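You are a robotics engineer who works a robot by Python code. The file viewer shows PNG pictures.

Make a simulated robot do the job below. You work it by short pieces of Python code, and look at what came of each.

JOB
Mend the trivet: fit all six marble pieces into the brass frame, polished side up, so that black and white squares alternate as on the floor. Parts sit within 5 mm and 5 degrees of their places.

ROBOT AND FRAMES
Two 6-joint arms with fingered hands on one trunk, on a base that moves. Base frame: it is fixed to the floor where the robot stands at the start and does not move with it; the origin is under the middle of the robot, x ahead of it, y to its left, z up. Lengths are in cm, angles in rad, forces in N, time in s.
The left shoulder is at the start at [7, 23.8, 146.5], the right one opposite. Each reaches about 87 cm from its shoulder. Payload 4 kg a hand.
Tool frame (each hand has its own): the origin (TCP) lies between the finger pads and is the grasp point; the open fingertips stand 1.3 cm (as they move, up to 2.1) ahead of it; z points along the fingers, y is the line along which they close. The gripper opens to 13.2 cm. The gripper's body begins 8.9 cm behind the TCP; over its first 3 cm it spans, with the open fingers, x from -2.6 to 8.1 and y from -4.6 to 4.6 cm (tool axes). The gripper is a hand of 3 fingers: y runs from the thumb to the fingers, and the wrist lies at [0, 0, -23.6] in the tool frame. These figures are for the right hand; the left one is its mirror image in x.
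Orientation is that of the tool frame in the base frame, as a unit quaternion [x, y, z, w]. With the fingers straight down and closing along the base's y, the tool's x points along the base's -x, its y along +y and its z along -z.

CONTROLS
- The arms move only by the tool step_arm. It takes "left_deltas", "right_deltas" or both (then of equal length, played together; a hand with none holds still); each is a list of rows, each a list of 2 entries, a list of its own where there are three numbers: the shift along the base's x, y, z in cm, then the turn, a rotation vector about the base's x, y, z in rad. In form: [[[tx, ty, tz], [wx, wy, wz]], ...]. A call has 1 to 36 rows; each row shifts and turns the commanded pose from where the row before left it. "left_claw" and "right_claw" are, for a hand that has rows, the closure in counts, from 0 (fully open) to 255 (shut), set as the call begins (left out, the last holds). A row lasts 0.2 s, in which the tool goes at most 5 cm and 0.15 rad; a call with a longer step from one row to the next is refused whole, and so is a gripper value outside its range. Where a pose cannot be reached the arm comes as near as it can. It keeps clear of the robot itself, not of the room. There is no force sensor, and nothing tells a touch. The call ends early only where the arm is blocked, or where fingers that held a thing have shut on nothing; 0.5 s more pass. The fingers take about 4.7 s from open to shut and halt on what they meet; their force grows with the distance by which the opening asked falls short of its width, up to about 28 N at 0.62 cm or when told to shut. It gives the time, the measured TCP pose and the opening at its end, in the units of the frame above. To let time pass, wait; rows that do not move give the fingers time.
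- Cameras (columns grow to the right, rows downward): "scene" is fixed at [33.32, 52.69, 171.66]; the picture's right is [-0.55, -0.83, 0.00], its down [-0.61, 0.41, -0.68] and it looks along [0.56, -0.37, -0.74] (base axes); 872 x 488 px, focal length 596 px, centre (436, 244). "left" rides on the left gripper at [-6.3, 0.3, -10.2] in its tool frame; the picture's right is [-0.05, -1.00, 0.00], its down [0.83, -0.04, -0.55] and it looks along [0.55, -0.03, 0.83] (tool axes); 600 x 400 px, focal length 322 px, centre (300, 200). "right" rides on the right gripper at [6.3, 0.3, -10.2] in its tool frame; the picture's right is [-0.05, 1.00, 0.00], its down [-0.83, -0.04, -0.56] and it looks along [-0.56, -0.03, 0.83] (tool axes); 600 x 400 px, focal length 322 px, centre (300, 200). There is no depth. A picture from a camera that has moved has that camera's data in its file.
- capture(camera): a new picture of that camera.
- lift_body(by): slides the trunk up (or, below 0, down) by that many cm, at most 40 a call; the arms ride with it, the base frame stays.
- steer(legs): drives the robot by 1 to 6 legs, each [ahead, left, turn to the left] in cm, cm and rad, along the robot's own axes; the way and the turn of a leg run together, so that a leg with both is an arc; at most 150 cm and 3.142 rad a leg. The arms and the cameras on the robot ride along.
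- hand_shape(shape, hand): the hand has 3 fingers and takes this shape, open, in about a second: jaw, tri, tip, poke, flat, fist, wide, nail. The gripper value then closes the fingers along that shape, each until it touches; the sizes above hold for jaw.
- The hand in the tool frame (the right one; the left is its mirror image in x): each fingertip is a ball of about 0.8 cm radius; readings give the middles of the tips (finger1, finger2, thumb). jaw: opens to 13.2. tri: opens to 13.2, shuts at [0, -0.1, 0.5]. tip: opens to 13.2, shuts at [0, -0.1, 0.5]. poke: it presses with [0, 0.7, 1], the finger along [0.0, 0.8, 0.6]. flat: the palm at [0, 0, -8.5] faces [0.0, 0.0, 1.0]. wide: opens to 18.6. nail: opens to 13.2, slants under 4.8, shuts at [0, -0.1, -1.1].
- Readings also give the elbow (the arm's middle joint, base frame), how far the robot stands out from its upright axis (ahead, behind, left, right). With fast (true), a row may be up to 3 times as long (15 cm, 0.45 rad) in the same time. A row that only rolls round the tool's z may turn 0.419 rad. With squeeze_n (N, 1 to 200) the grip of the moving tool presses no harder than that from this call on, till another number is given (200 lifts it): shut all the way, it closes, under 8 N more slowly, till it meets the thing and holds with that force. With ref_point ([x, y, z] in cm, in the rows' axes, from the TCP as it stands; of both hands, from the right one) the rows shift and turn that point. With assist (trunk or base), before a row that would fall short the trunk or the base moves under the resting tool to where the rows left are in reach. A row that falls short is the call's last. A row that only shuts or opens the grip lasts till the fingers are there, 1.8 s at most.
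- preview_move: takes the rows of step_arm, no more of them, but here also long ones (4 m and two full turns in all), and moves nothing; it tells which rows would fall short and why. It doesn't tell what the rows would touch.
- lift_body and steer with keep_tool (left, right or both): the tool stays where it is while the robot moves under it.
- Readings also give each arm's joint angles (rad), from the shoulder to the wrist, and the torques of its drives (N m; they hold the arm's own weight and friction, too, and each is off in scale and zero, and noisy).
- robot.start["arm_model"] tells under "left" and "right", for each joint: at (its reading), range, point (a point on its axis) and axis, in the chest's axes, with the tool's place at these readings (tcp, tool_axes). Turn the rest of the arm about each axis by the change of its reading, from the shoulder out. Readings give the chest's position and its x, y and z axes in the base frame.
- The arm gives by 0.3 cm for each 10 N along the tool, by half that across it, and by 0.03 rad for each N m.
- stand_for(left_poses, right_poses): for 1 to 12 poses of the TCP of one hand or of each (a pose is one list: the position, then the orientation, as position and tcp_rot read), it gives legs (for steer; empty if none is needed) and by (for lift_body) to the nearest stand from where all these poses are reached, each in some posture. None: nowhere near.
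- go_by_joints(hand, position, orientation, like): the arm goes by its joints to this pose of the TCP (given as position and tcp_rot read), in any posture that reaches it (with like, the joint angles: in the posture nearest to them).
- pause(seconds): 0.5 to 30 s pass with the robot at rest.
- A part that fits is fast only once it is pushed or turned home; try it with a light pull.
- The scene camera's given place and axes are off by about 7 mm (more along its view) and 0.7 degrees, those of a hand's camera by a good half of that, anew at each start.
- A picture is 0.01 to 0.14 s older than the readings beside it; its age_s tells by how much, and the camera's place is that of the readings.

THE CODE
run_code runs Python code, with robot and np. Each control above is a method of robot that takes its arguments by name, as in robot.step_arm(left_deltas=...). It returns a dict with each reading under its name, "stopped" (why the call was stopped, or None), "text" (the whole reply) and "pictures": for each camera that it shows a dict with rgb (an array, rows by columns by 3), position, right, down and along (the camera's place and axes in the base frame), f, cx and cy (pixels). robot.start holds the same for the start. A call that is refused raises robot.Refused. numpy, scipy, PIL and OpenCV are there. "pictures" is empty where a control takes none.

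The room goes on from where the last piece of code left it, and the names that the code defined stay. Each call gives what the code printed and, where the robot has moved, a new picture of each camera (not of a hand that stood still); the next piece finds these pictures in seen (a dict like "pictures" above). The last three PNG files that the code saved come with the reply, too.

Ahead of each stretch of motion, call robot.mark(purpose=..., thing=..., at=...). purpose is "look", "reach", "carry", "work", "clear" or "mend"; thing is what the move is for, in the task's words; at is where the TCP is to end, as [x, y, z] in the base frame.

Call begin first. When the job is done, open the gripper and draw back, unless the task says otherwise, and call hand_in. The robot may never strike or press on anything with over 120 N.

Request:
begin()

```text
The code runs in /workdir/runs/start0.
t: 0.0
left_position: [52.0, 27.95, 105.34]
left_tcp_rot: [0.0, 1.0, -0.001, 0.001]
left_finger_gap: 13.2
left_shape: jaw
left_fingertips: [[-1.22, 7.38, 0.51], [1.15, 7.36, 0.47], [-0.08, -7.53, 0.4]]
left_joint angles: [0.387, 0.124, 0.0, 1.634, 0.127, -2.014, 1.58]
left_joint torques: [14.4, 2.24, -0.54, 6.25, 0.04, -0.01, -0.12]
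left_elbow: [21.85, 27.53, 118.31]
right_position: [61.33, -10.18, 112.76]
right_tcp_rot: [0.0, 1.0, 0.001, -0.001]
right_finger_gap: 13.17
right_shape: jaw
right_fingertips: [[1.26, 7.41, 0.51], [-1.24, 7.35, 0.57], [-0.02, -7.48, 0.42]]
right_joint angles: [0.792, -0.288, 0.0, 1.166, -0.22, -1.969, -1.449]
right_joint torques: [16.11, -3.38, 1.72, 6.19, 0.06, -0.03, 0.02]
right_elbow: [30.99, -14.63, 127.01]
trunk travel left (down, up): [-91.1, 2.9]
robot x, y, heading: [0.35, 0.15, 0.006]
stands out: [65.5, 23.5, 36.2, 30.5]
chest position: [0.49, 0.19, 146.54]
chest axes: [[1.0, 0.0, -0.0031], [0.0, 1.0, -0.0006], [0.0031, 0.0006, 1.0]]
at 0 s; pictures: scene, right, left
```

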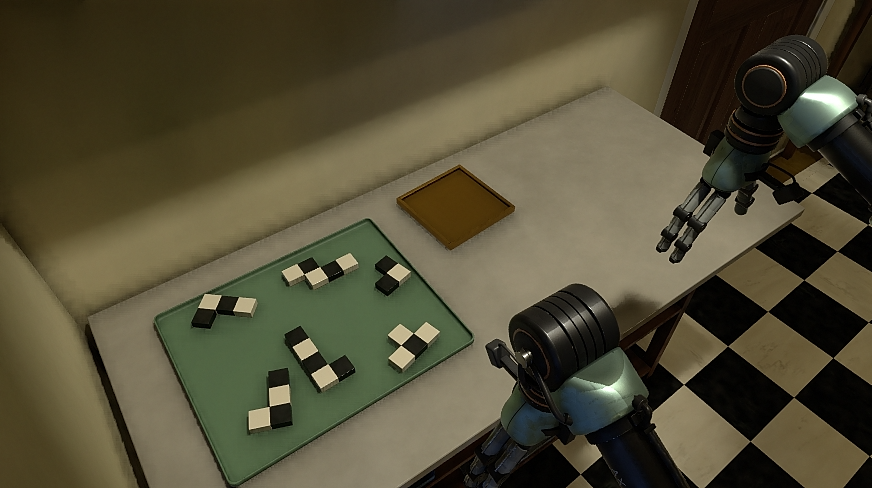

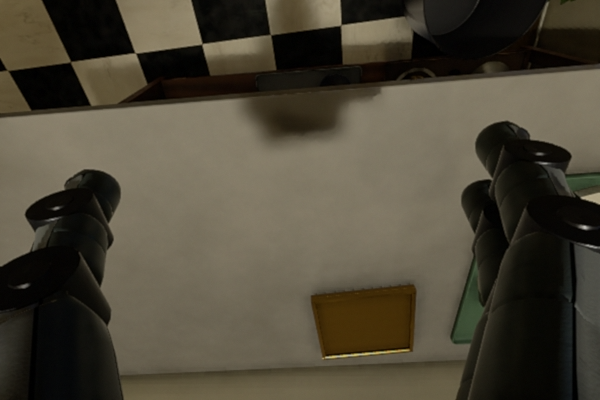

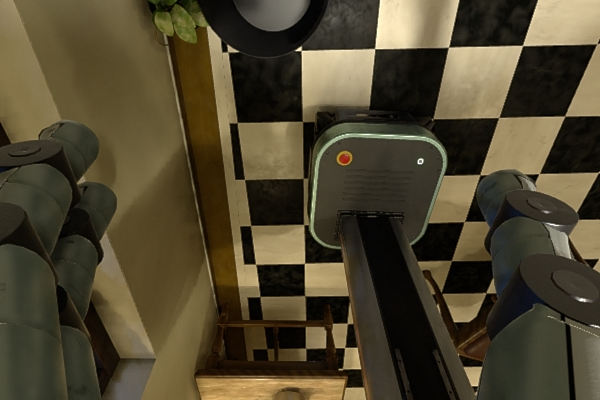

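```python
from PIL import Image
import cv2, os
s=robot.start
print(s.keys())
for k,v in s['pictures'].items():
    print(k,{a:(b if a!='rgb' else b.shape) for a,b in v.items()})
print(s['arm_model'])
im=s['pictures']['scene']['rgb']
Image.fromarray(im).crop((140,200,490,488)).resize((1400,1152),Image.LANCZOS).save('a.png')
Image.fromarray(im).crop((380,150,540,270)).resize((1280,960),Image.LANCZOS).save('b.png')
print(os.listdir('.'))
```

```text
dict_keys(['stopped', 'text', 't', 'left_position', 'left_tcp_rot', 'left_finger_gap', 'left_shape', 'left_fingertips', 'left_joint angles', 'left_joint torques', 'left_elbow', 'right_position', 'right_tcp_rot', 'right_finger_gap', 'right_shape', 'right_fingertips', 'right_joint angles', 'right_joint torques', 'right_elbow', 'trunk travel left (down, up)', 'robot x, y, heading', 'stands out', 'chest position', 'chest axes', 'pictures', 'arm_model'])
scene {'position': array([ 33.32,  52.69, 171.66]), 'right': array([-0.5521, -0.8338,  0.    ]), 'down': array([-0.6148,  0.4071, -0.6755]), 'along': array([ 0.5632, -0.373 , -0.7373]), 'f': 595.7, 'cx': 436.0, 'cy': 244.0, 'age_s': 0.097, 'rgb': (488, 872, 3)}
right {'position': array([ 54.94,  -9.88, 122.96]), 'right': array([ 0.0519,  0.9986, -0.0025]), 'down': array([ 0.8312, -0.0418,  0.5545]), 'along': array([ 0.5536, -0.0309, -0.8322]), 'f': 321.9, 'cx': 300.0, 'cy': 200.0, 'age_s': 0.025, 'rgb': (400, 600, 3)}
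left {'position': array([ 58.14,  28.29, 115.63]), 'right': array([ 5.350e-02, -9.986e-01, -7.000e-04]), 'down': array([-0.8316, -0.045 ,  0.5535]), 'along': array([-0.5527, -0.029 , -0.8328]), 'f': 321.9, 'cx': 300.0, 'cy': 200.0, 'age_s': 0.053, 'rgb': (400, 600, 3)}
{'left': {'at': [0.38676, 0.12322, 0.0, 1.6338, 0.12706, -2.01446, 1.57952], 'range': [[-1.15192, 2.96706], [-0.40143, 2.56563], [0.0, 0.0], [0.03491, 2.51327], [-2.86234, 2.86234], [-2.00713, 2.00713], [-3.00197, 3.00197]], 'point': [[6.55, 16.7, 0.07], [6.55, 23.68, 0.08], [10.17, 24.87, -8.75], [21.41, 27.63, -28.21], [31.78, 27.92, -26.46], [51.08, 27.75, -17.09], [51.13, 27.75, -22.59]], 'axis': [[0.0, -1.0, -0.0006], [0.925, -0.0002, 0.3801], [0.0, 0.0, 0.0], [0.0467, -0.9924, -0.1142], [-0.8994, 0.008, -0.437], [-0.0087, -1.0, -0.0003], [-0.0086, -0.0002, 1.0]], 'slides': [False, False, False, False, False, False, False], 'tcp': [51.28, 27.76, -40.72], 'tool_axes': [[-1.0, 0.0, -0.0086], [0.0, 1.0, 0.0002], [0.0086, 0.0002, -1.0]]}, 'right': {'at': [0.79186, -0.28885, 0.0, 1.16623, -0.21921, -1.96838, -1.4488], 'range': [[-1.15192, 2.96706], [-0.40143, 2.56563], [0.0, 0.0], [0.03491, 2.51327], [-2.86234, 2.86234], [-2.00713, 2.00713], [-3.00197, 3.00197]], 'point': [[6.55, -16.87, 0.05], [6.55, -23.85, 0.05], [13.13, -21.11, -6.4], [30.58, -14.71, -19.33], [40.85, -12.8, -18.06], [60.44, -10.4, -9.65], [60.47, -10.4, -15.15]], 'axis': [[0.0, -1.0, -0.0006], [-0.7003, 0.0004, -0.7138], [0.0, 0.0, 0.0], [0.2033, -0.9585, -0.2], [0.9131, 0.1119, 0.392], [0.1216, -0.9926, 0.0], [0.0053, 0.0006, -1.0]], 'slides': [False, False, False, False, False, False, False], 'tcp': [60.56, -10.39, -33.28], 'tool_axes': [[-1.0, 0.0001, -0.0053], [0.0001, 1.0, 0.0006], [0.0053, 0.0006, -1.0]]}}
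['now.json', '.link', '.new', 'a.png', '.mark', '.shown', 'printed.txt', 'pics', 'b.png']
at 0 s; pictures: a.png, b.png
```

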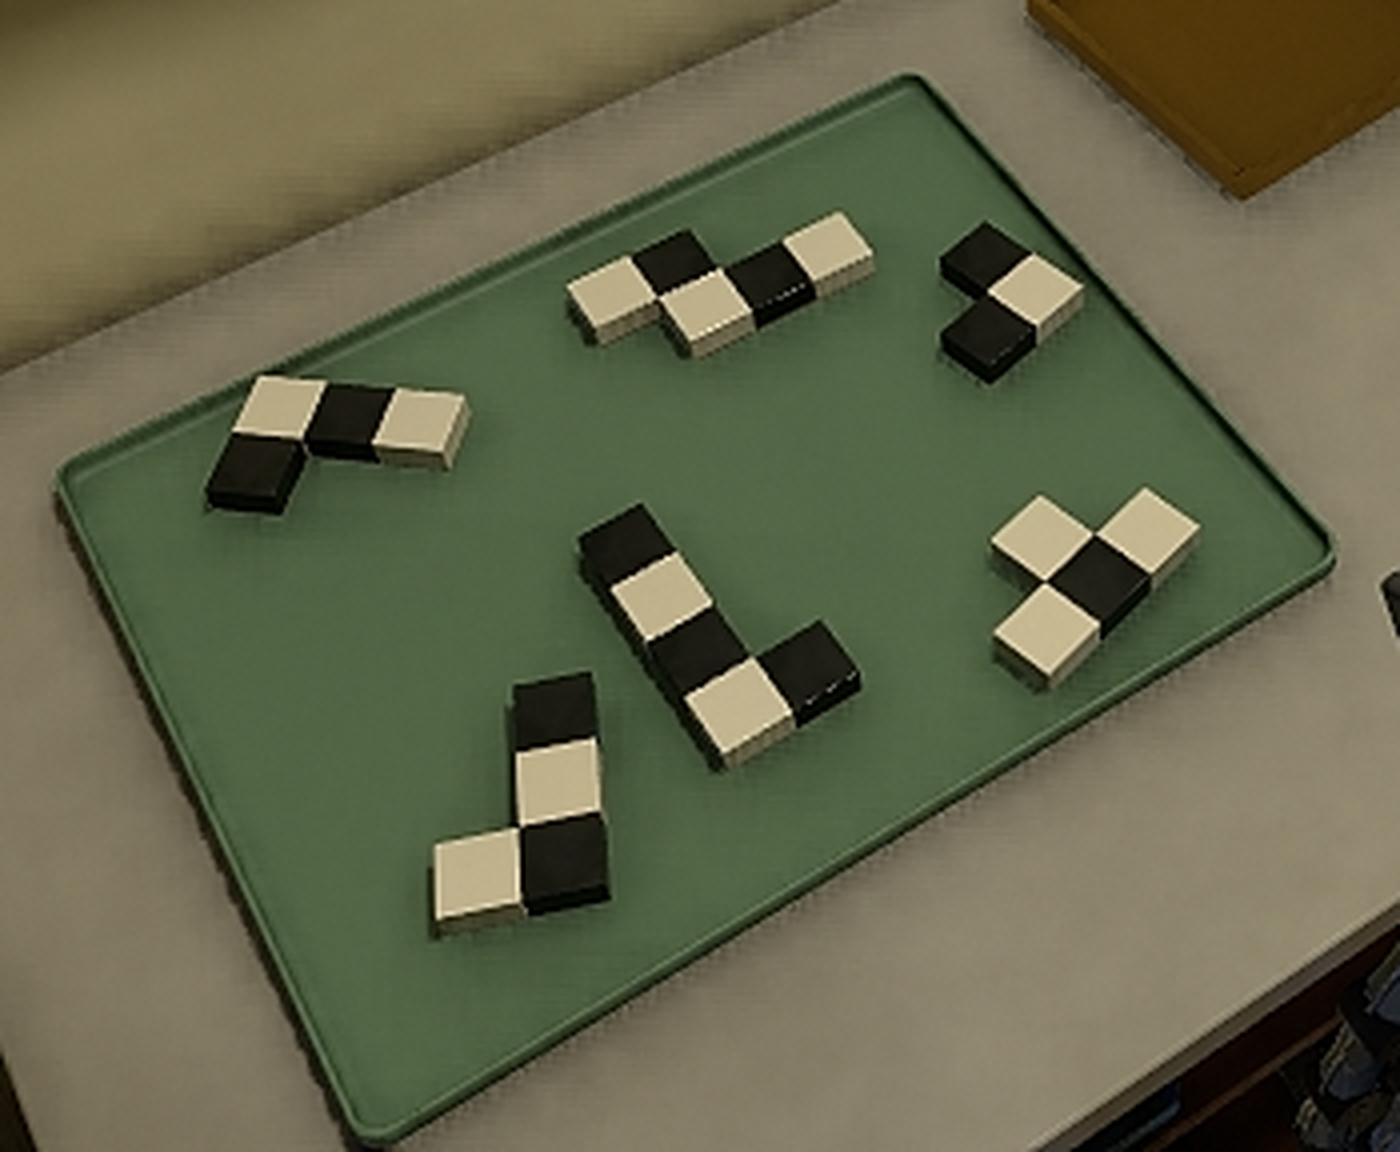

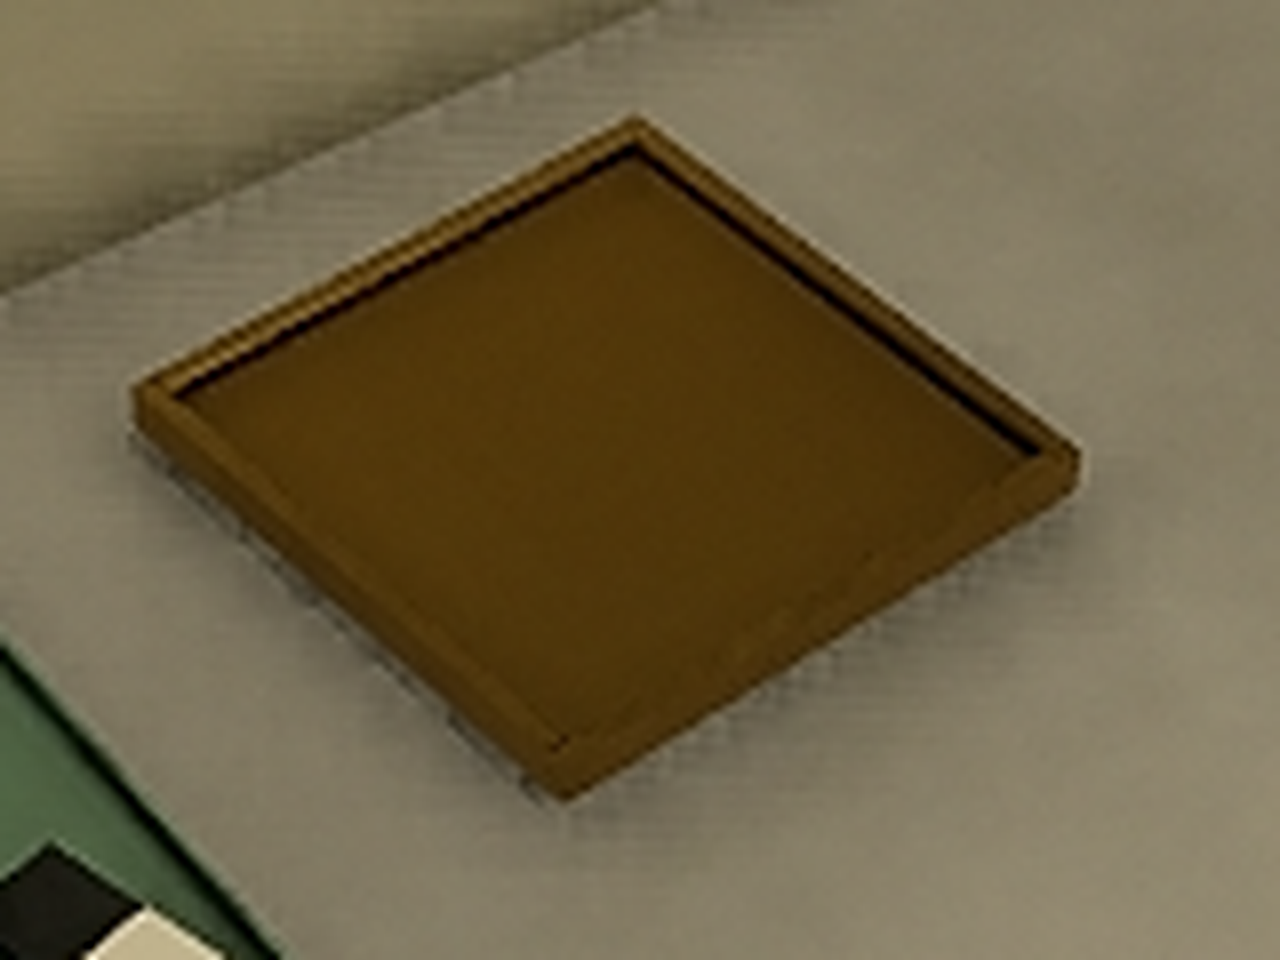

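```python
from scipy.spatial.transform import Rotation as Rot
from scipy.optimize import least_squares
def cap(cam,n=1):
    acc=[]
    for i in range(n):
        r=robot.capture(camera=cam); p=r['pictures'][cam]; acc.append(p['rgb'].astype(float))
    p=dict(p); p['avg']=np.mean(acc,0); p['read']={k:v for k,v in r.items() if k not in('pictures','text')}
    return p
S0=cap('scene',6); R0=cap('right',6)
print(np.std(S0['avg']-S0['rgb']), np.std(R0['avg']-R0['rgb']))
def zoom(p,box,k,name,gain=1.0,gamma=1.0):
    a=p['avg'] if 'avg' in p else p['rgb'].astype(float)
    a=np.clip(255*(a*gain/255)**gamma,0,255).astype(np.uint8)
    im=Image.fromarray(a).crop(box); im=im.resize((int(im.width*k),int(im.height*k)),Image.BICUBIC); im.save(name); return im
zoom(R0,(295,270,435,375),9,'a.png',1.5)
zoom(S0,(385,155,525,260),9,'b.png',1.5)
print(R0['position'],R0['read']['t'])
```

```text
0.7058687535086628 0.7029508956361142
Traceback (most recent call last):
  File "code2", line 18, in <module>
    print(R0['position'],R0['read']['t'])
                         ~~~~~~~~~~^^^^^
KeyError: 't'
at 0 s; pictures: a.png, b.png
```

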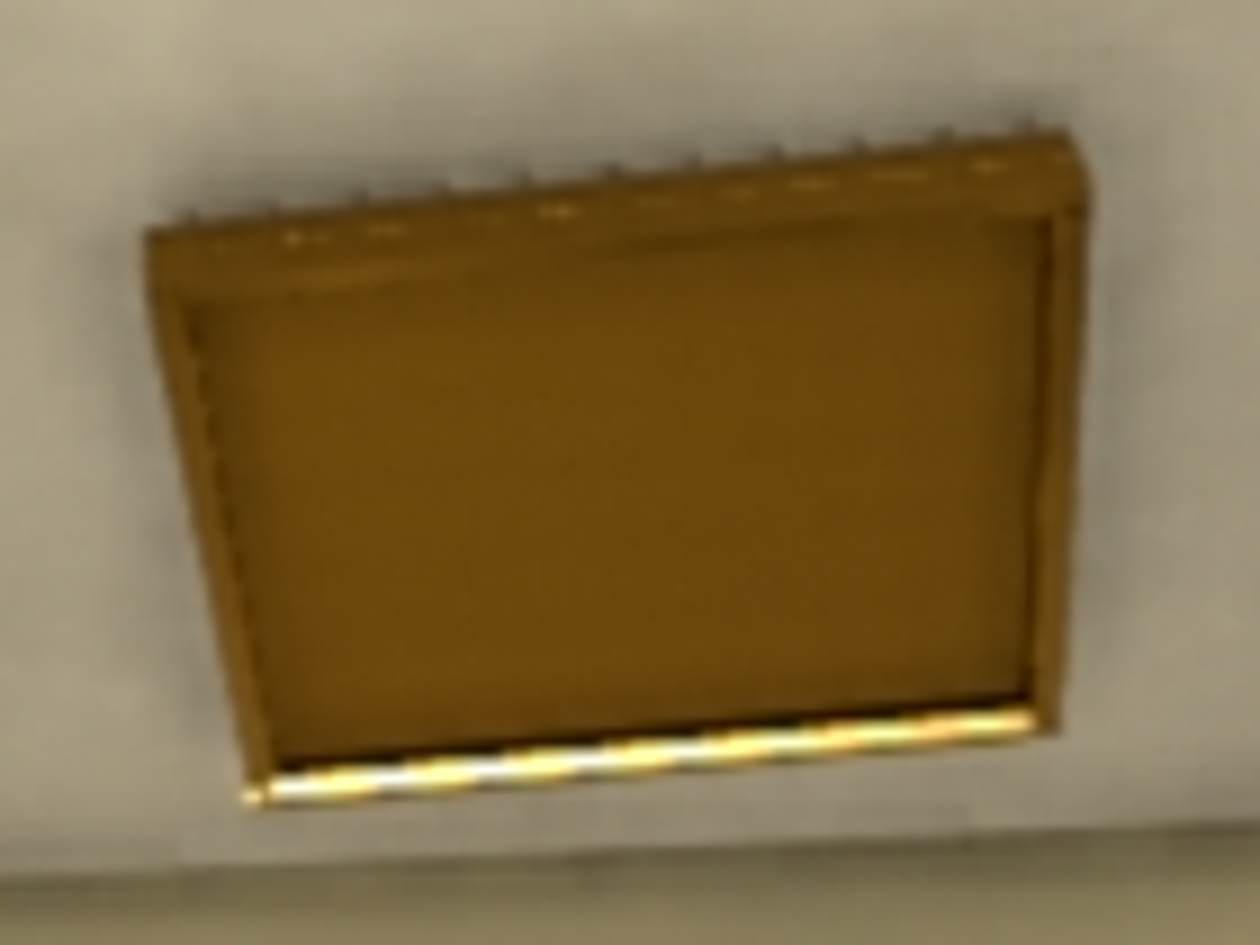

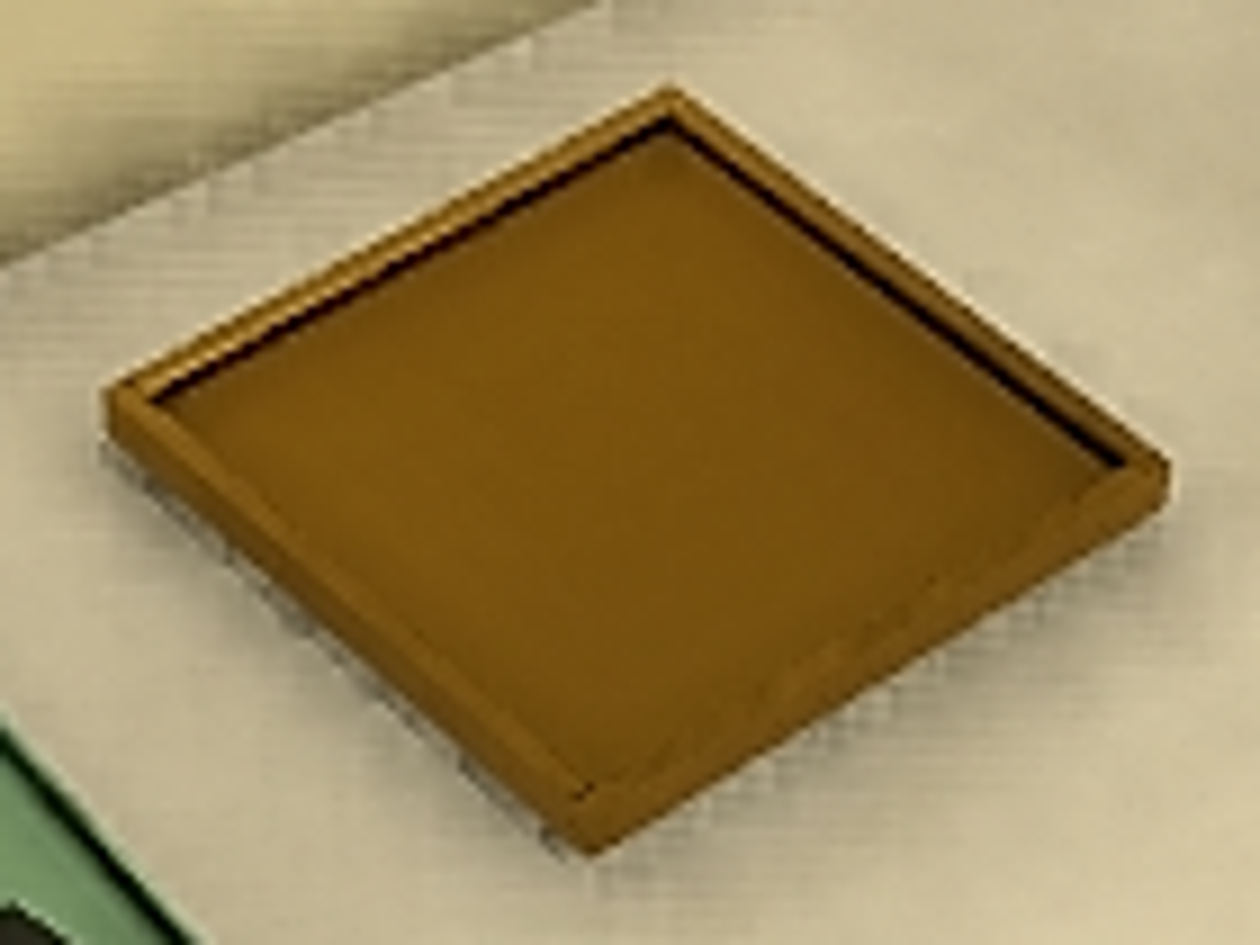

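```python
def ray(p,u,v):
    d=p['along']+p['right']*(u-p['cx'])/p['f']+p['down']*(v-p['cy'])/p['f']; return np.array(p['position'],float),d/np.linalg.norm(d)
def proj(p,X):
    d=np.asarray(X,float)-p['position']; z=d@p['along']
    return np.stack([p['cx']+p['f']*(d@p['right'])/z,p['cy']+p['f']*(d@p['down'])/z],-1)
def onz(p,u,v,z):
    o,d=ray(p,u,v); return o+d*(z-o[2])/d[2]
def tri(rs):
    A=np.zeros((3,3));b=np.zeros(3)
    for o,d in rs:
        M=np.eye(3)-np.outer(d,d);A+=M;b+=M@o
    X=np.linalg.solve(A,b);return X,[np.linalg.norm(np.cross(X-o,d)) for o,d in rs]
np.set_printoptions(precision=3,suppress=True,linewidth=150)
sp=np.array([(103,392),(671,84),(1170,464),(1167,503),(592,858)])/9+[385,155]
rp=np.array([(1061,732),(243,808),(146,280),(146,232),(1068,130)])/9+[295,270]
for a,b in zip(sp,rp): print(tri([ray(S0,*a),ray(R0,*b)]))
```

```text
(array([114.204,   9.007,  86.907]), [np.float64(0.76542185247337), np.float64(0.7654218524733698)])
(array([115.925,  -8.421,  87.031]), [np.float64(0.8741733751432164), np.float64(0.8741733751432279)])
(array([ 98.637, -10.099,  86.879]), [np.float64(0.7257153550695903), np.float64(0.7257153550695505)])
(array([ 98.545, -10.059,  85.787]), [np.float64(0.767303426644887), np.float64(0.7673034266448415)])
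(array([97.086,  7.105, 85.375]), [np.float64(0.7139785454564422), np.float64(0.7139785454564458)])
at 0 s; pictures: none, as the robot has not moved
```

```python
def topview(p,z,x0,x1,y0,y1,k,name=None,gain=1.3,grid=5):
    # image up = +x, image left = +y
    xs=x1-(np.arange(int((x1-x0)*k))+.5)/k; ys=y1-(np.arange(int((y1-y0)*k))+.5)/k
    X,Y=np.meshgrid(xs,ys,indexing='ij')
    uv=proj(p,np.stack([X,Y,np.full_like(X,z)],-1))-0.5
    a=p['avg'] if 'avg' in p else p['rgb']
    out=cv2.remap(a.astype(np.float32),uv[...,0].astype(np.float32),uv[...,1].astype(np.float32),cv2.INTER_CUBIC)
    out=np.clip(out*gain,0,255).astype(np.uint8).copy()
    if grid:
        for x in np.arange(np.ceil(x0/grid)*grid,x1,grid):
            r=int((x1-x)*k); cv2.line(out,(0,r),(12,r),(255,0,0),1); cv2.putText(out,str(int(x)),(14,r+4),0,0.4,(255,255,0))
            for y in np.arange(np.ceil(y0/grid)*grid,y1,grid):
                cv2.circle(out,(int((y1-y)*k),r),1,(255,0,0),-1)
        for y in np.arange(np.ceil(y0/grid)*grid,y1,grid):
            c=int((y1-y)*k); cv2.line(out,(c,0),(c,12),(255,0,0),1); cv2.putText(out,str(int(y)),(c-8,24),0,0.4,(255,255,0))
    if name: Image.fromarray(out).save(name)
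    return out
topview(S0,87,62,128,-18,78,14,'a.png')
topview(S0,85.5,40,140,-80,100,7,'b.png',grid=10)
L0=cap('left',3)
zoom(L0,(0,0,600,400),2,'c.png',1.3,0.7)
```

```text
at 0 s; pictures: a.png, b.png, c.png
```

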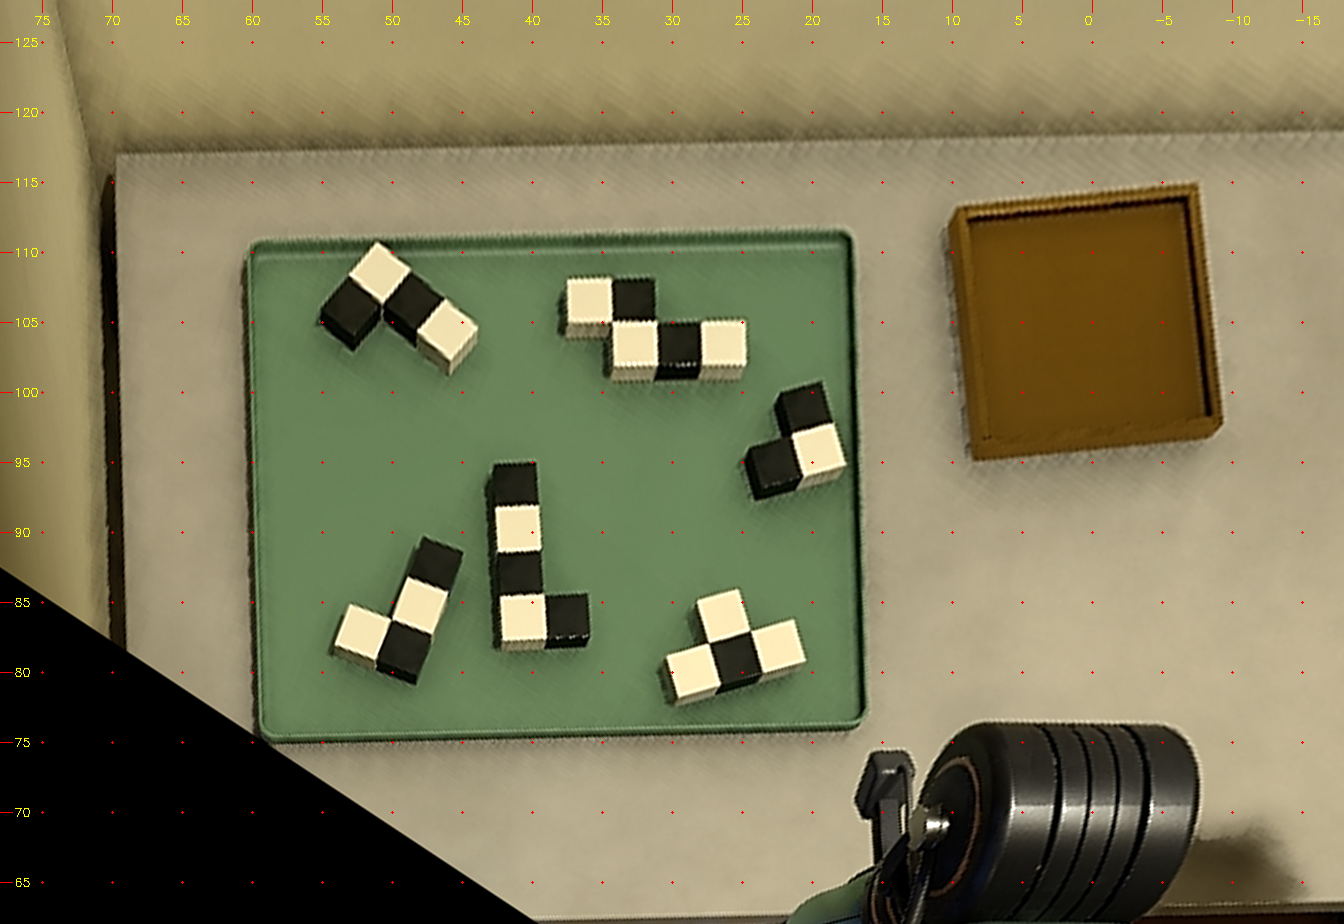

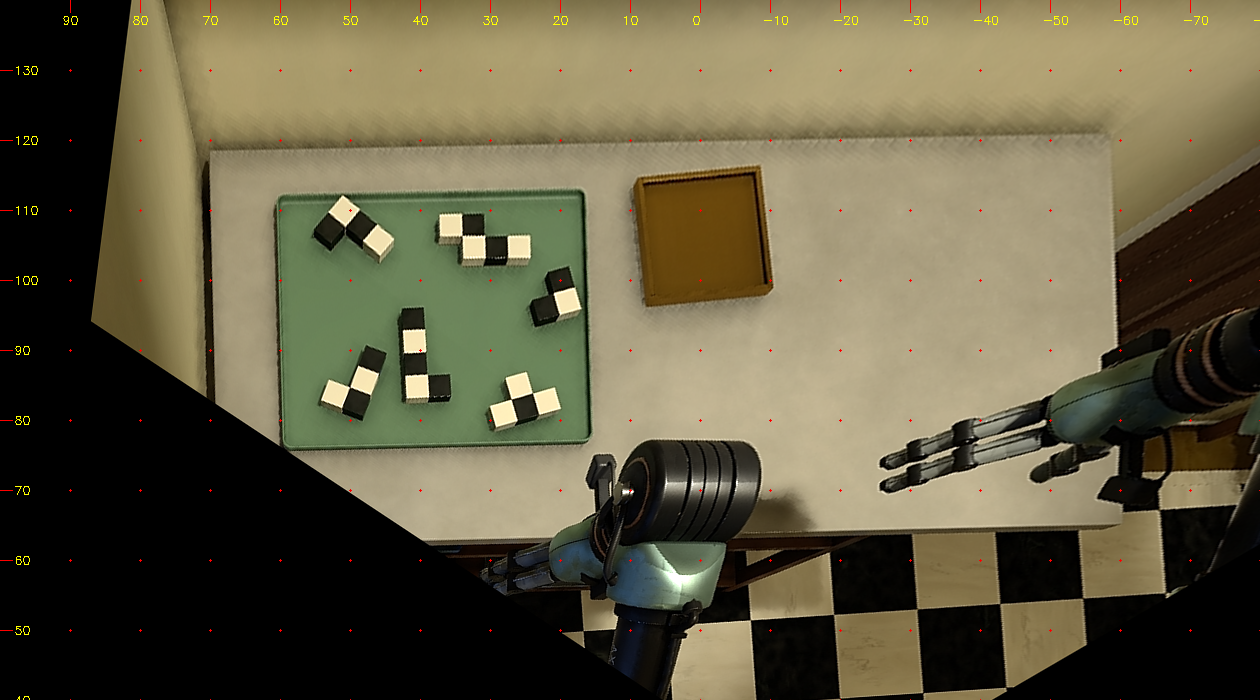

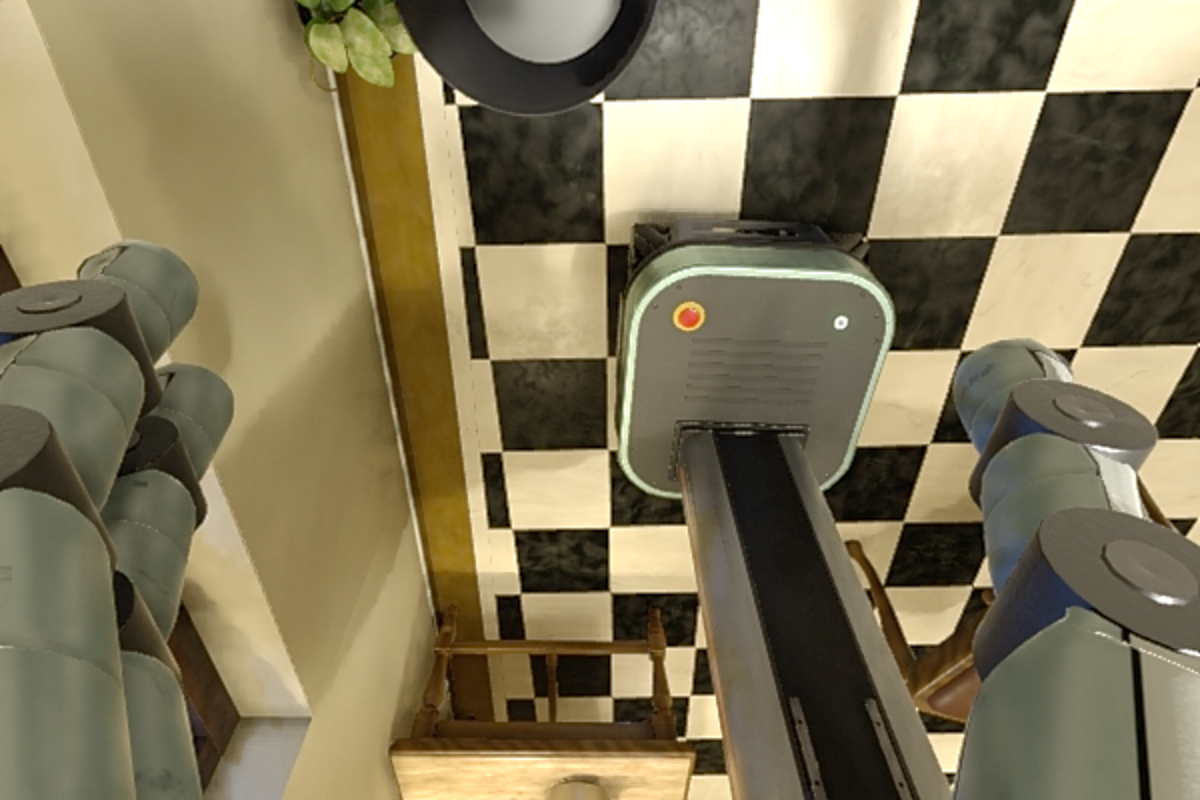

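```python
# cells as (u right, v up): colour 1=white
P={'A':{(0,0):1,(1,0):0,(2,0):1,(0,-1):0},
   'B':{(0,1):1,(1,1):0,(1,0):1,(2,0):0,(3,0):1},
   'C':{(0,0):0,(1,0):1,(1,1):0},
   'D':{(0,0):1,(1,0):0,(0,1):0,(0,2):1,(0,3):0},
   'E':{(0,0):1,(1,0):0,(2,0):1,(1,1):1},
   'F':{(0,0):1,(1,0):0,(1,1):1,(1,2):0}}
def rotc(c,k):
    u,v=c
    for _ in range(k%4): u,v=-v,u
    return u,v
def solve(P):
    pl={}
    for n,c in P.items():
        pl[n]=[]
        for k in range(4):
            for a in range(-4,9):
                for b in range(-4,9):
                    cc={(rotc(q,k)[0]+a,rotc(q,k)[1]+b):w for q,w in c.items()}
                    if all(0<=u<5 and 0<=v<5 and w==(1-(u+v)%2) for (u,v),w in cc.items()): pl[n].append((k,a,b,frozenset(cc)))
    sols=[]
    def rec(names,used,cur):
        if not names: sols.append(dict(cur));return
        n=names[0]
        for q in pl[n]:
            if not(q[3]&used): cur[n]=q; rec(names[1:],used|q[3],cur); del cur[n]
    rec(list(P),frozenset(),{})
    return sols
sols=solve(P)
def show(s):
    for v in range(4,-1,-1): print(' '.join(next(n for n in s if (u,v) in s[n][3]) for u in range(5)))
    print({n:s[n][:3] for n in s})
print(len(sols))
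for s_ in sols: show(s_)
topview(L0,0,-60,90,-70,90,6,'a.png',grid=10,gain=1.8)
topview(R0,0,0,110,-100,110,5,'b.png',grid=10,gain=3)
zoom(S0,(380,250,800,488),3,'c.png',2,0.6)
for z in (0,10,20,30): print(z,[onz(L0,u/2,v/2,z) for u,v in [(750,222),(750,268),(620,400),(893,330),(530,115)]])
print(robot.stand_for(left_poses=[[106,0,87,0,1,0,0],[106,48,87,0,1,0,0],[82,25,87,0,1,0,0]]))
```

```text
4
A A A C C
A B F E C
B B F E E
B F F E D
B D D D D
{'A': (0, 0, 4), 'B': (3, 0, 3), 'C': (1, 4, 3), 'D': (1, 4, 0), 'E': (3, 3, 3), 'F': (0, 1, 1)}
C C E D D
C E E E D
A F F F D
A B B F D
A A B B B
{'A': (1, 0, 0), 'B': (0, 1, 0), 'C': (2, 1, 4), 'D': (2, 4, 4), 'E': (0, 1, 3), 'F': (1, 3, 1)}
D D D D B
D E F F B
E E F B B
C E F B A
C C A A A
{'A': (2, 4, 0), 'B': (1, 4, 1), 'C': (3, 0, 1), 'D': (3, 0, 4), 'E': (1, 1, 1), 'F': (2, 3, 3)}
B B B A A
D F B B A
D F F F A
D E E E C
D D E C C
{'A': (3, 4, 4), 'B': (2, 3, 4), 'C': (0, 3, 0), 'D': (0, 0, 0), 'E': (2, 3, 1), 'F': (3, 1, 3)}
0 [array([21.749, -0.937,  0.   ]), array([12.969, -2.551,  0.   ]), array([-18.367,  19.956,   0.   ]), array([  1.453, -33.658,   0.   ]), array([37.714, 38.965,  0.   ])]
10 [array([24.896,  1.591, 10.   ]), array([16.876,  0.116, 10.   ]), array([-11.75 ,  20.677,  10.   ]), array([  6.356, -28.301,  10.   ]), array([39.481, 38.042, 10.   ])]
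20 [array([28.043,  4.118, 20.   ]), array([20.782,  2.783, 20.   ]), array([-5.134, 21.398, 20.   ]), array([ 11.258, -22.943,  20.   ]), array([41.247, 37.119, 20.   ])]
30 [array([31.191,  6.646, 30.   ]), array([24.689,  5.451, 30.   ]), array([ 1.483, 22.119, 30.   ]), array([ 16.161, -17.586,  30.   ]), array([43.014, 36.195, 30.   ])]
{'stopped': None, 'text': 'legs: [[45.0, 0.0, 0.0], [0.0, 0.0, -0.262]]\nby: -20.0', 'legs': [[45.0, 0.0, 0.0], [0.0, 0.0, -0.262]], 'by': -20.0, 'pictures': {}}
at 0 s; pictures: scene, a.png, b.png, c.png
```

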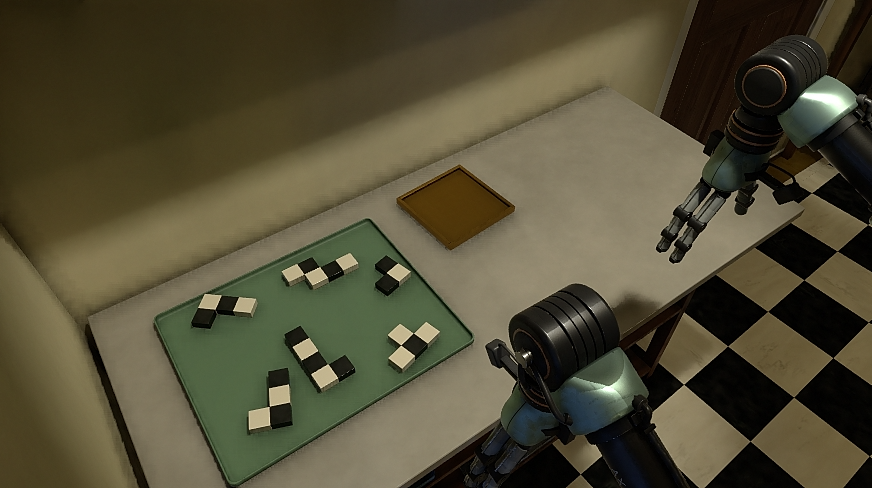

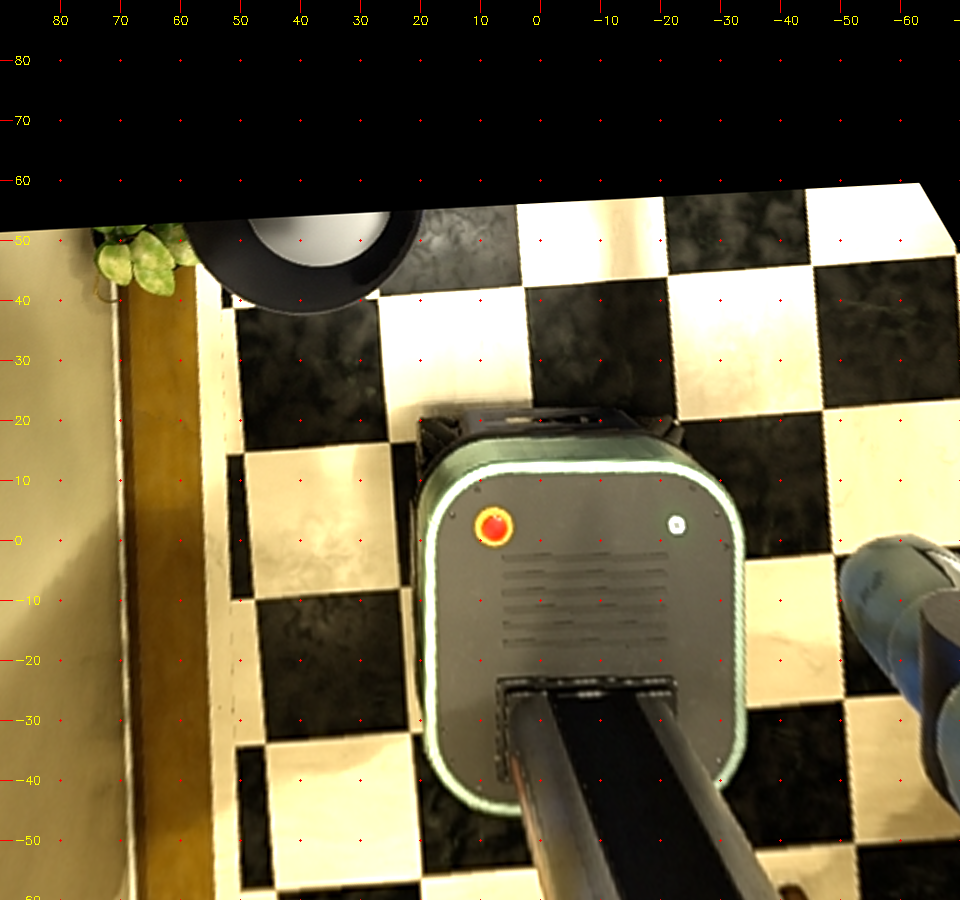

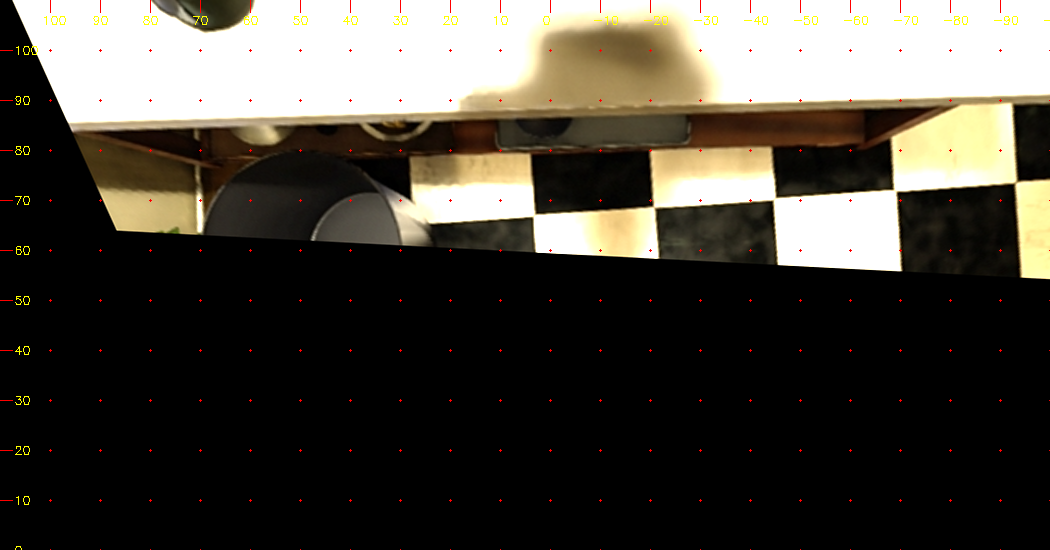

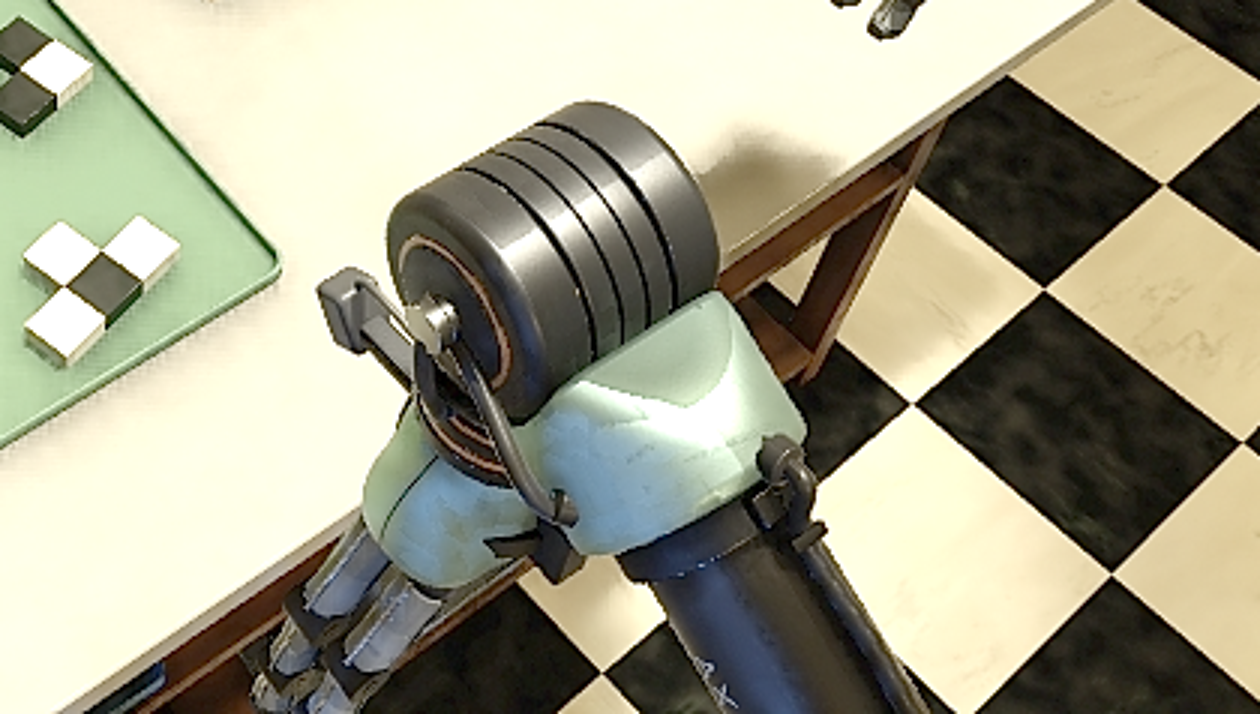

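```python
AM=robot.start['arm_model']
def fk(q,side='left',full=False):
    m=AM[side]; R=np.eye(3); t=np.zeros(3); pts=[]
    for i in range(7):
        a=np.array(m['axis'][i]); p=np.array(m['point'][i]); pts.append(R@p+t)
        if np.linalg.norm(a)<.5: continue
        Ri=Rot.from_rotvec(a/np.linalg.norm(a)*(q[i]-m['at'][i])).as_matrix()
        t=t+R@(p-Ri@p); R=R@Ri
    out=(R@np.array(m['tcp'])+t, R@np.array(m['tool_axes']).T)
    return out+(np.array(pts),) if full else out
Rz=lambda a: Rot.from_rotvec([0,0,a]).as_matrix()
RD=np.diag([-1.,1,-1])
def Rtool(psi): return Rz(np.radians(psi))@RD
IDX=[0,1,3,4,5,6]
def ik(pos,R,stand,q0,side='left'):
    x,y,h,z=stand; C=Rz(h); pc=C.T@(np.array(pos)-[x,y,z]); Rc=C.T@R
    rg=np.array(AM[side]['range'])[IDX]
    def f(v):
        q=np.zeros(7);q[IDX]=v;p,r=fk(q,side); return np.r_[p-pc,20*Rot.from_matrix(r@Rc.T).as_rotvec()]
    r=least_squares(f,np.clip(np.array(q0)[IDX],rg[:,0]+1e-3,rg[:,1]-1e-3),bounds=(rg[:,0],rg[:,1]))
    q=np.zeros(7);q[IDX]=r.x;return q,np.linalg.norm(r.fun)
print('leg foot',onz(S0,648.3,378.3,0))
zoom(R0,(380,0,600,110),6,'a.png',2.5,0.7)
zoom(L0,(140,0,360,110),6,'b.png',1.5,0.7)
zoom(R0,(100,40,400,130),4.5,'c.png',2.5,0.7)
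print(fk(np.array([1.57,0,0,0.035,0,0,0]),full=True)[2])
```

```text
leg foot [ 77.284 -58.916  -0.   ]
[[ 6.55  16.7    0.07 ]
 [ 6.545 23.68   0.076]
 [16.162 23.683  0.091]
 [38.597 23.671  3.143]
 [48.79  23.675  0.539]
 [70.231 23.673  1.33 ]
 [75.727 23.672  1.538]]
at 0 s; pictures: a.png, b.png, c.png
```

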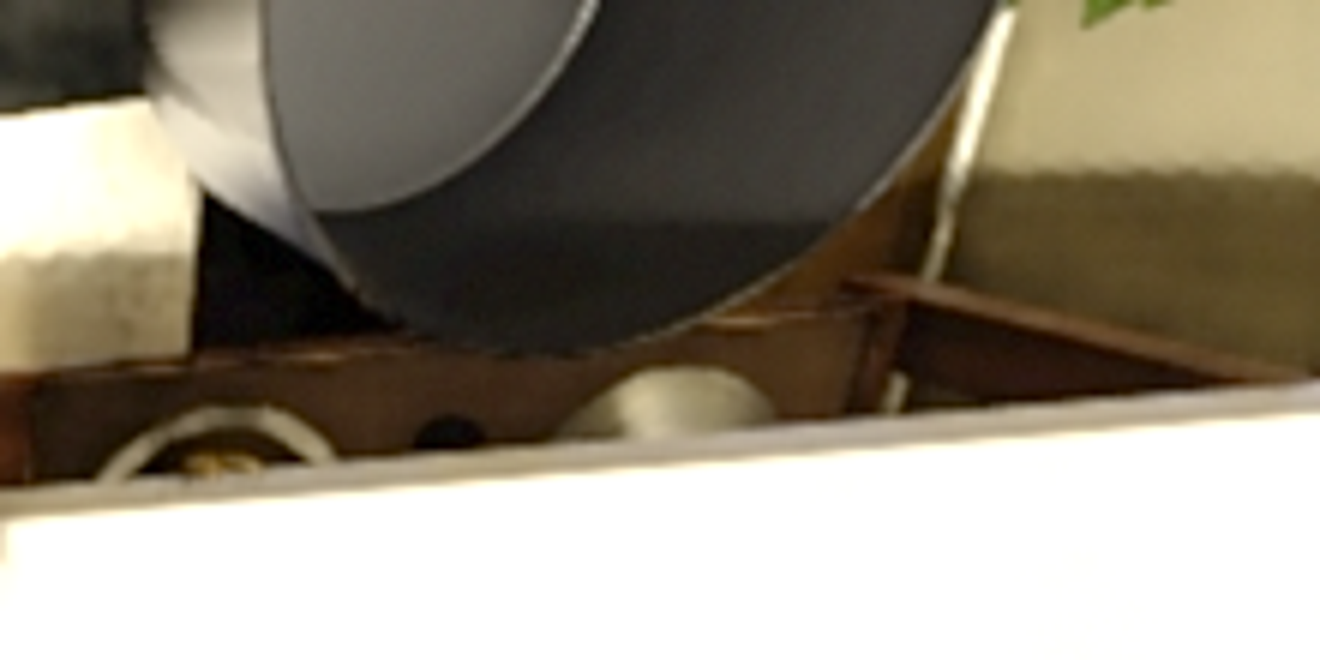

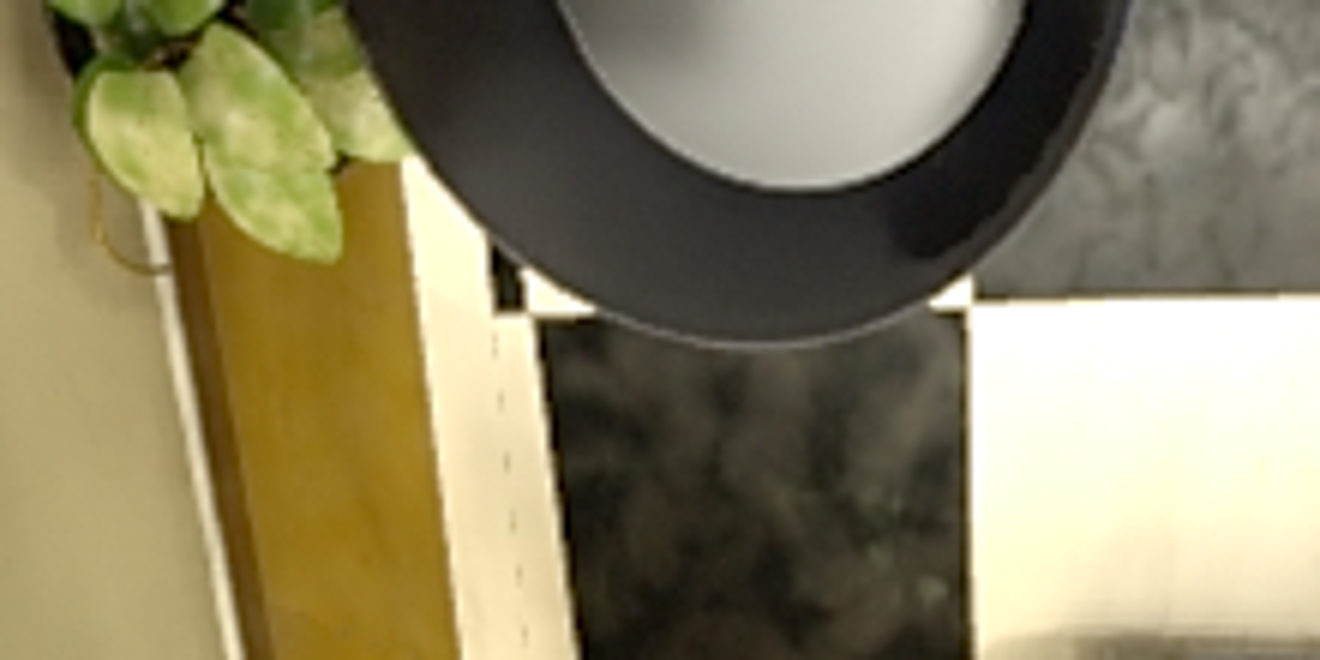

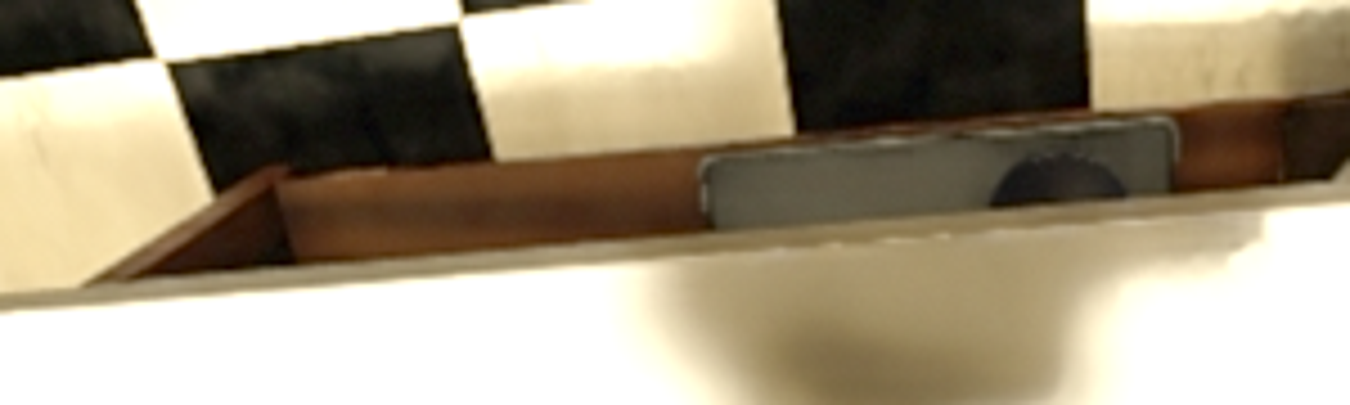

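```python
rb=np.array([(262,10),(275,130),(315,230),(400,325),(530,355),(700,320),(860,210),(990,20)])/6+[380,0]
lb=np.array([(350,10),(415,155),(520,265),(750,347),(930,305),(1050,190),(1118,10)])/6+[140,0]
def f(v):
    return [np.linalg.norm(onz(R0,*a,v[2])[:2]-v[:2])-v[3] for a in rb]+[np.linalg.norm(onz(L0,*a,v[2])[:2]-v[:2])-v[3] for a in lb]
r=least_squares(f,[57,36,30,14]);print('bin',r.x,r.fun)
# top-face corners picked in the 4x crop of the scene
pts={'A':[((-.5,.5),(256,374)),((.5,.5),(327,379)),((2.5,.5),(467,394)),((2.5,-.5),(447,453)),((1.5,-.5),(372,446)),((-.5,-.5),(232,434)),((.5,-.5),(303,440))],
'B':[((-.5,1.5),(567,285)),((.5,1.5),(630,256)),((-.5,.5),(593,326)),((.5,-.5),(689,339)),((1.5,-.5),(752,310)),((3.5,.5),(840,211)),((3.5,-.5),(874,251)),((2.5,.5),(782,240))],
'C':[((.5,1.5),(986,221)),((1.5,1.5),(1033,252))],
'D':[((-.5,-.5),(724,752)),((-.5,.5),(684,698)),((.5,.5),(753,657)),((.5,-.5),(793,711)),((1.5,.5),(822,619)),((.5,3.5),(642,503)),((-.5,2.5),(611,591)),((.5,2.5),(676,553))],
'E':[((-.5,.5),(993,634)),((-.5,-.5),(1046,673)),((2.5,-.5),(1200,526)),((2.5,.5),(1146,487)),((1.5,1.5),(1041,494)),((.5,1.5),(990,541))],
'F':[((-.5,.5),(433,842)),((-.5,-.5),(436,920)),((.5,-.5),(521,903)),((.5,1.5),(516,753)),((1.5,1.5),(596,739)),((1.5,2.5),(591,671))]}
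pts['C']=[((1.5,1.5),(986,221)),((1.5,.5),(1033,252)),((1.5,-.5),(1083,285)),((.5,-.5),(1035,325)),((.5,.5),(986,292))]
def c2w(pose,c,s):
    x,y,th=pose; u,v=np.asarray(c,float).T*s
    a=np.radians(th); U=u*np.cos(a)-v*np.sin(a); V=u*np.sin(a)+v*np.cos(a)
    return np.stack([x+V,y-U],-1)
pose0={}
for n,l in pts.items():
    W=np.array([onz(S0,b[0]/4+140,b[1]/4+200,87)[:2] for a,b in l]); C=np.array([a for a,b in l])
    r=least_squares(lambda v:(c2w(v[:3],C,v[3])-W).ravel(),[*W.mean(0),0,3.2]); pose0[n]=r.x[:3]; print(n,r.x,np.abs(r.fun).max())
print([onz(S0,*a,87) for a in sp[:3]],[onz(R0,*a,87) for a in rp[:3]])
```

```text
bin [58.378 37.231 26.083 16.033] [-0.051 -0.167 -0.109  0.298  0.119  0.198  0.136 -0.388 -0.317  0.087  0.134  0.116  0.314  0.105 -0.476]
A [108.55   50.906 -39.584   3.244] 0.11149997139247603
B [103.435  35.743   0.809   3.152] 0.14199483347144337
C [95.086 22.484 15.834  3.093] 0.06821219582864302
D [83.891 40.59   3.445  3.14 ] 0.14978880363496216
E [80.126 28.457 15.82   3.149] 0.15229806618917507
F [ 82.894  52.089 -20.827   3.163] 0.0691203245156089
[array([113.165,   9.643,  87.   ]), array([114.922,  -7.559,  87.   ]), array([97.729, -9.347, 87.   ])] [array([115.412,   8.945,  87.   ]), array([117.53 ,  -8.809,  87.   ]), array([ 99.554, -10.384,  87.   ])]
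at 0 s; pictures: none, as the robot has not moved
```

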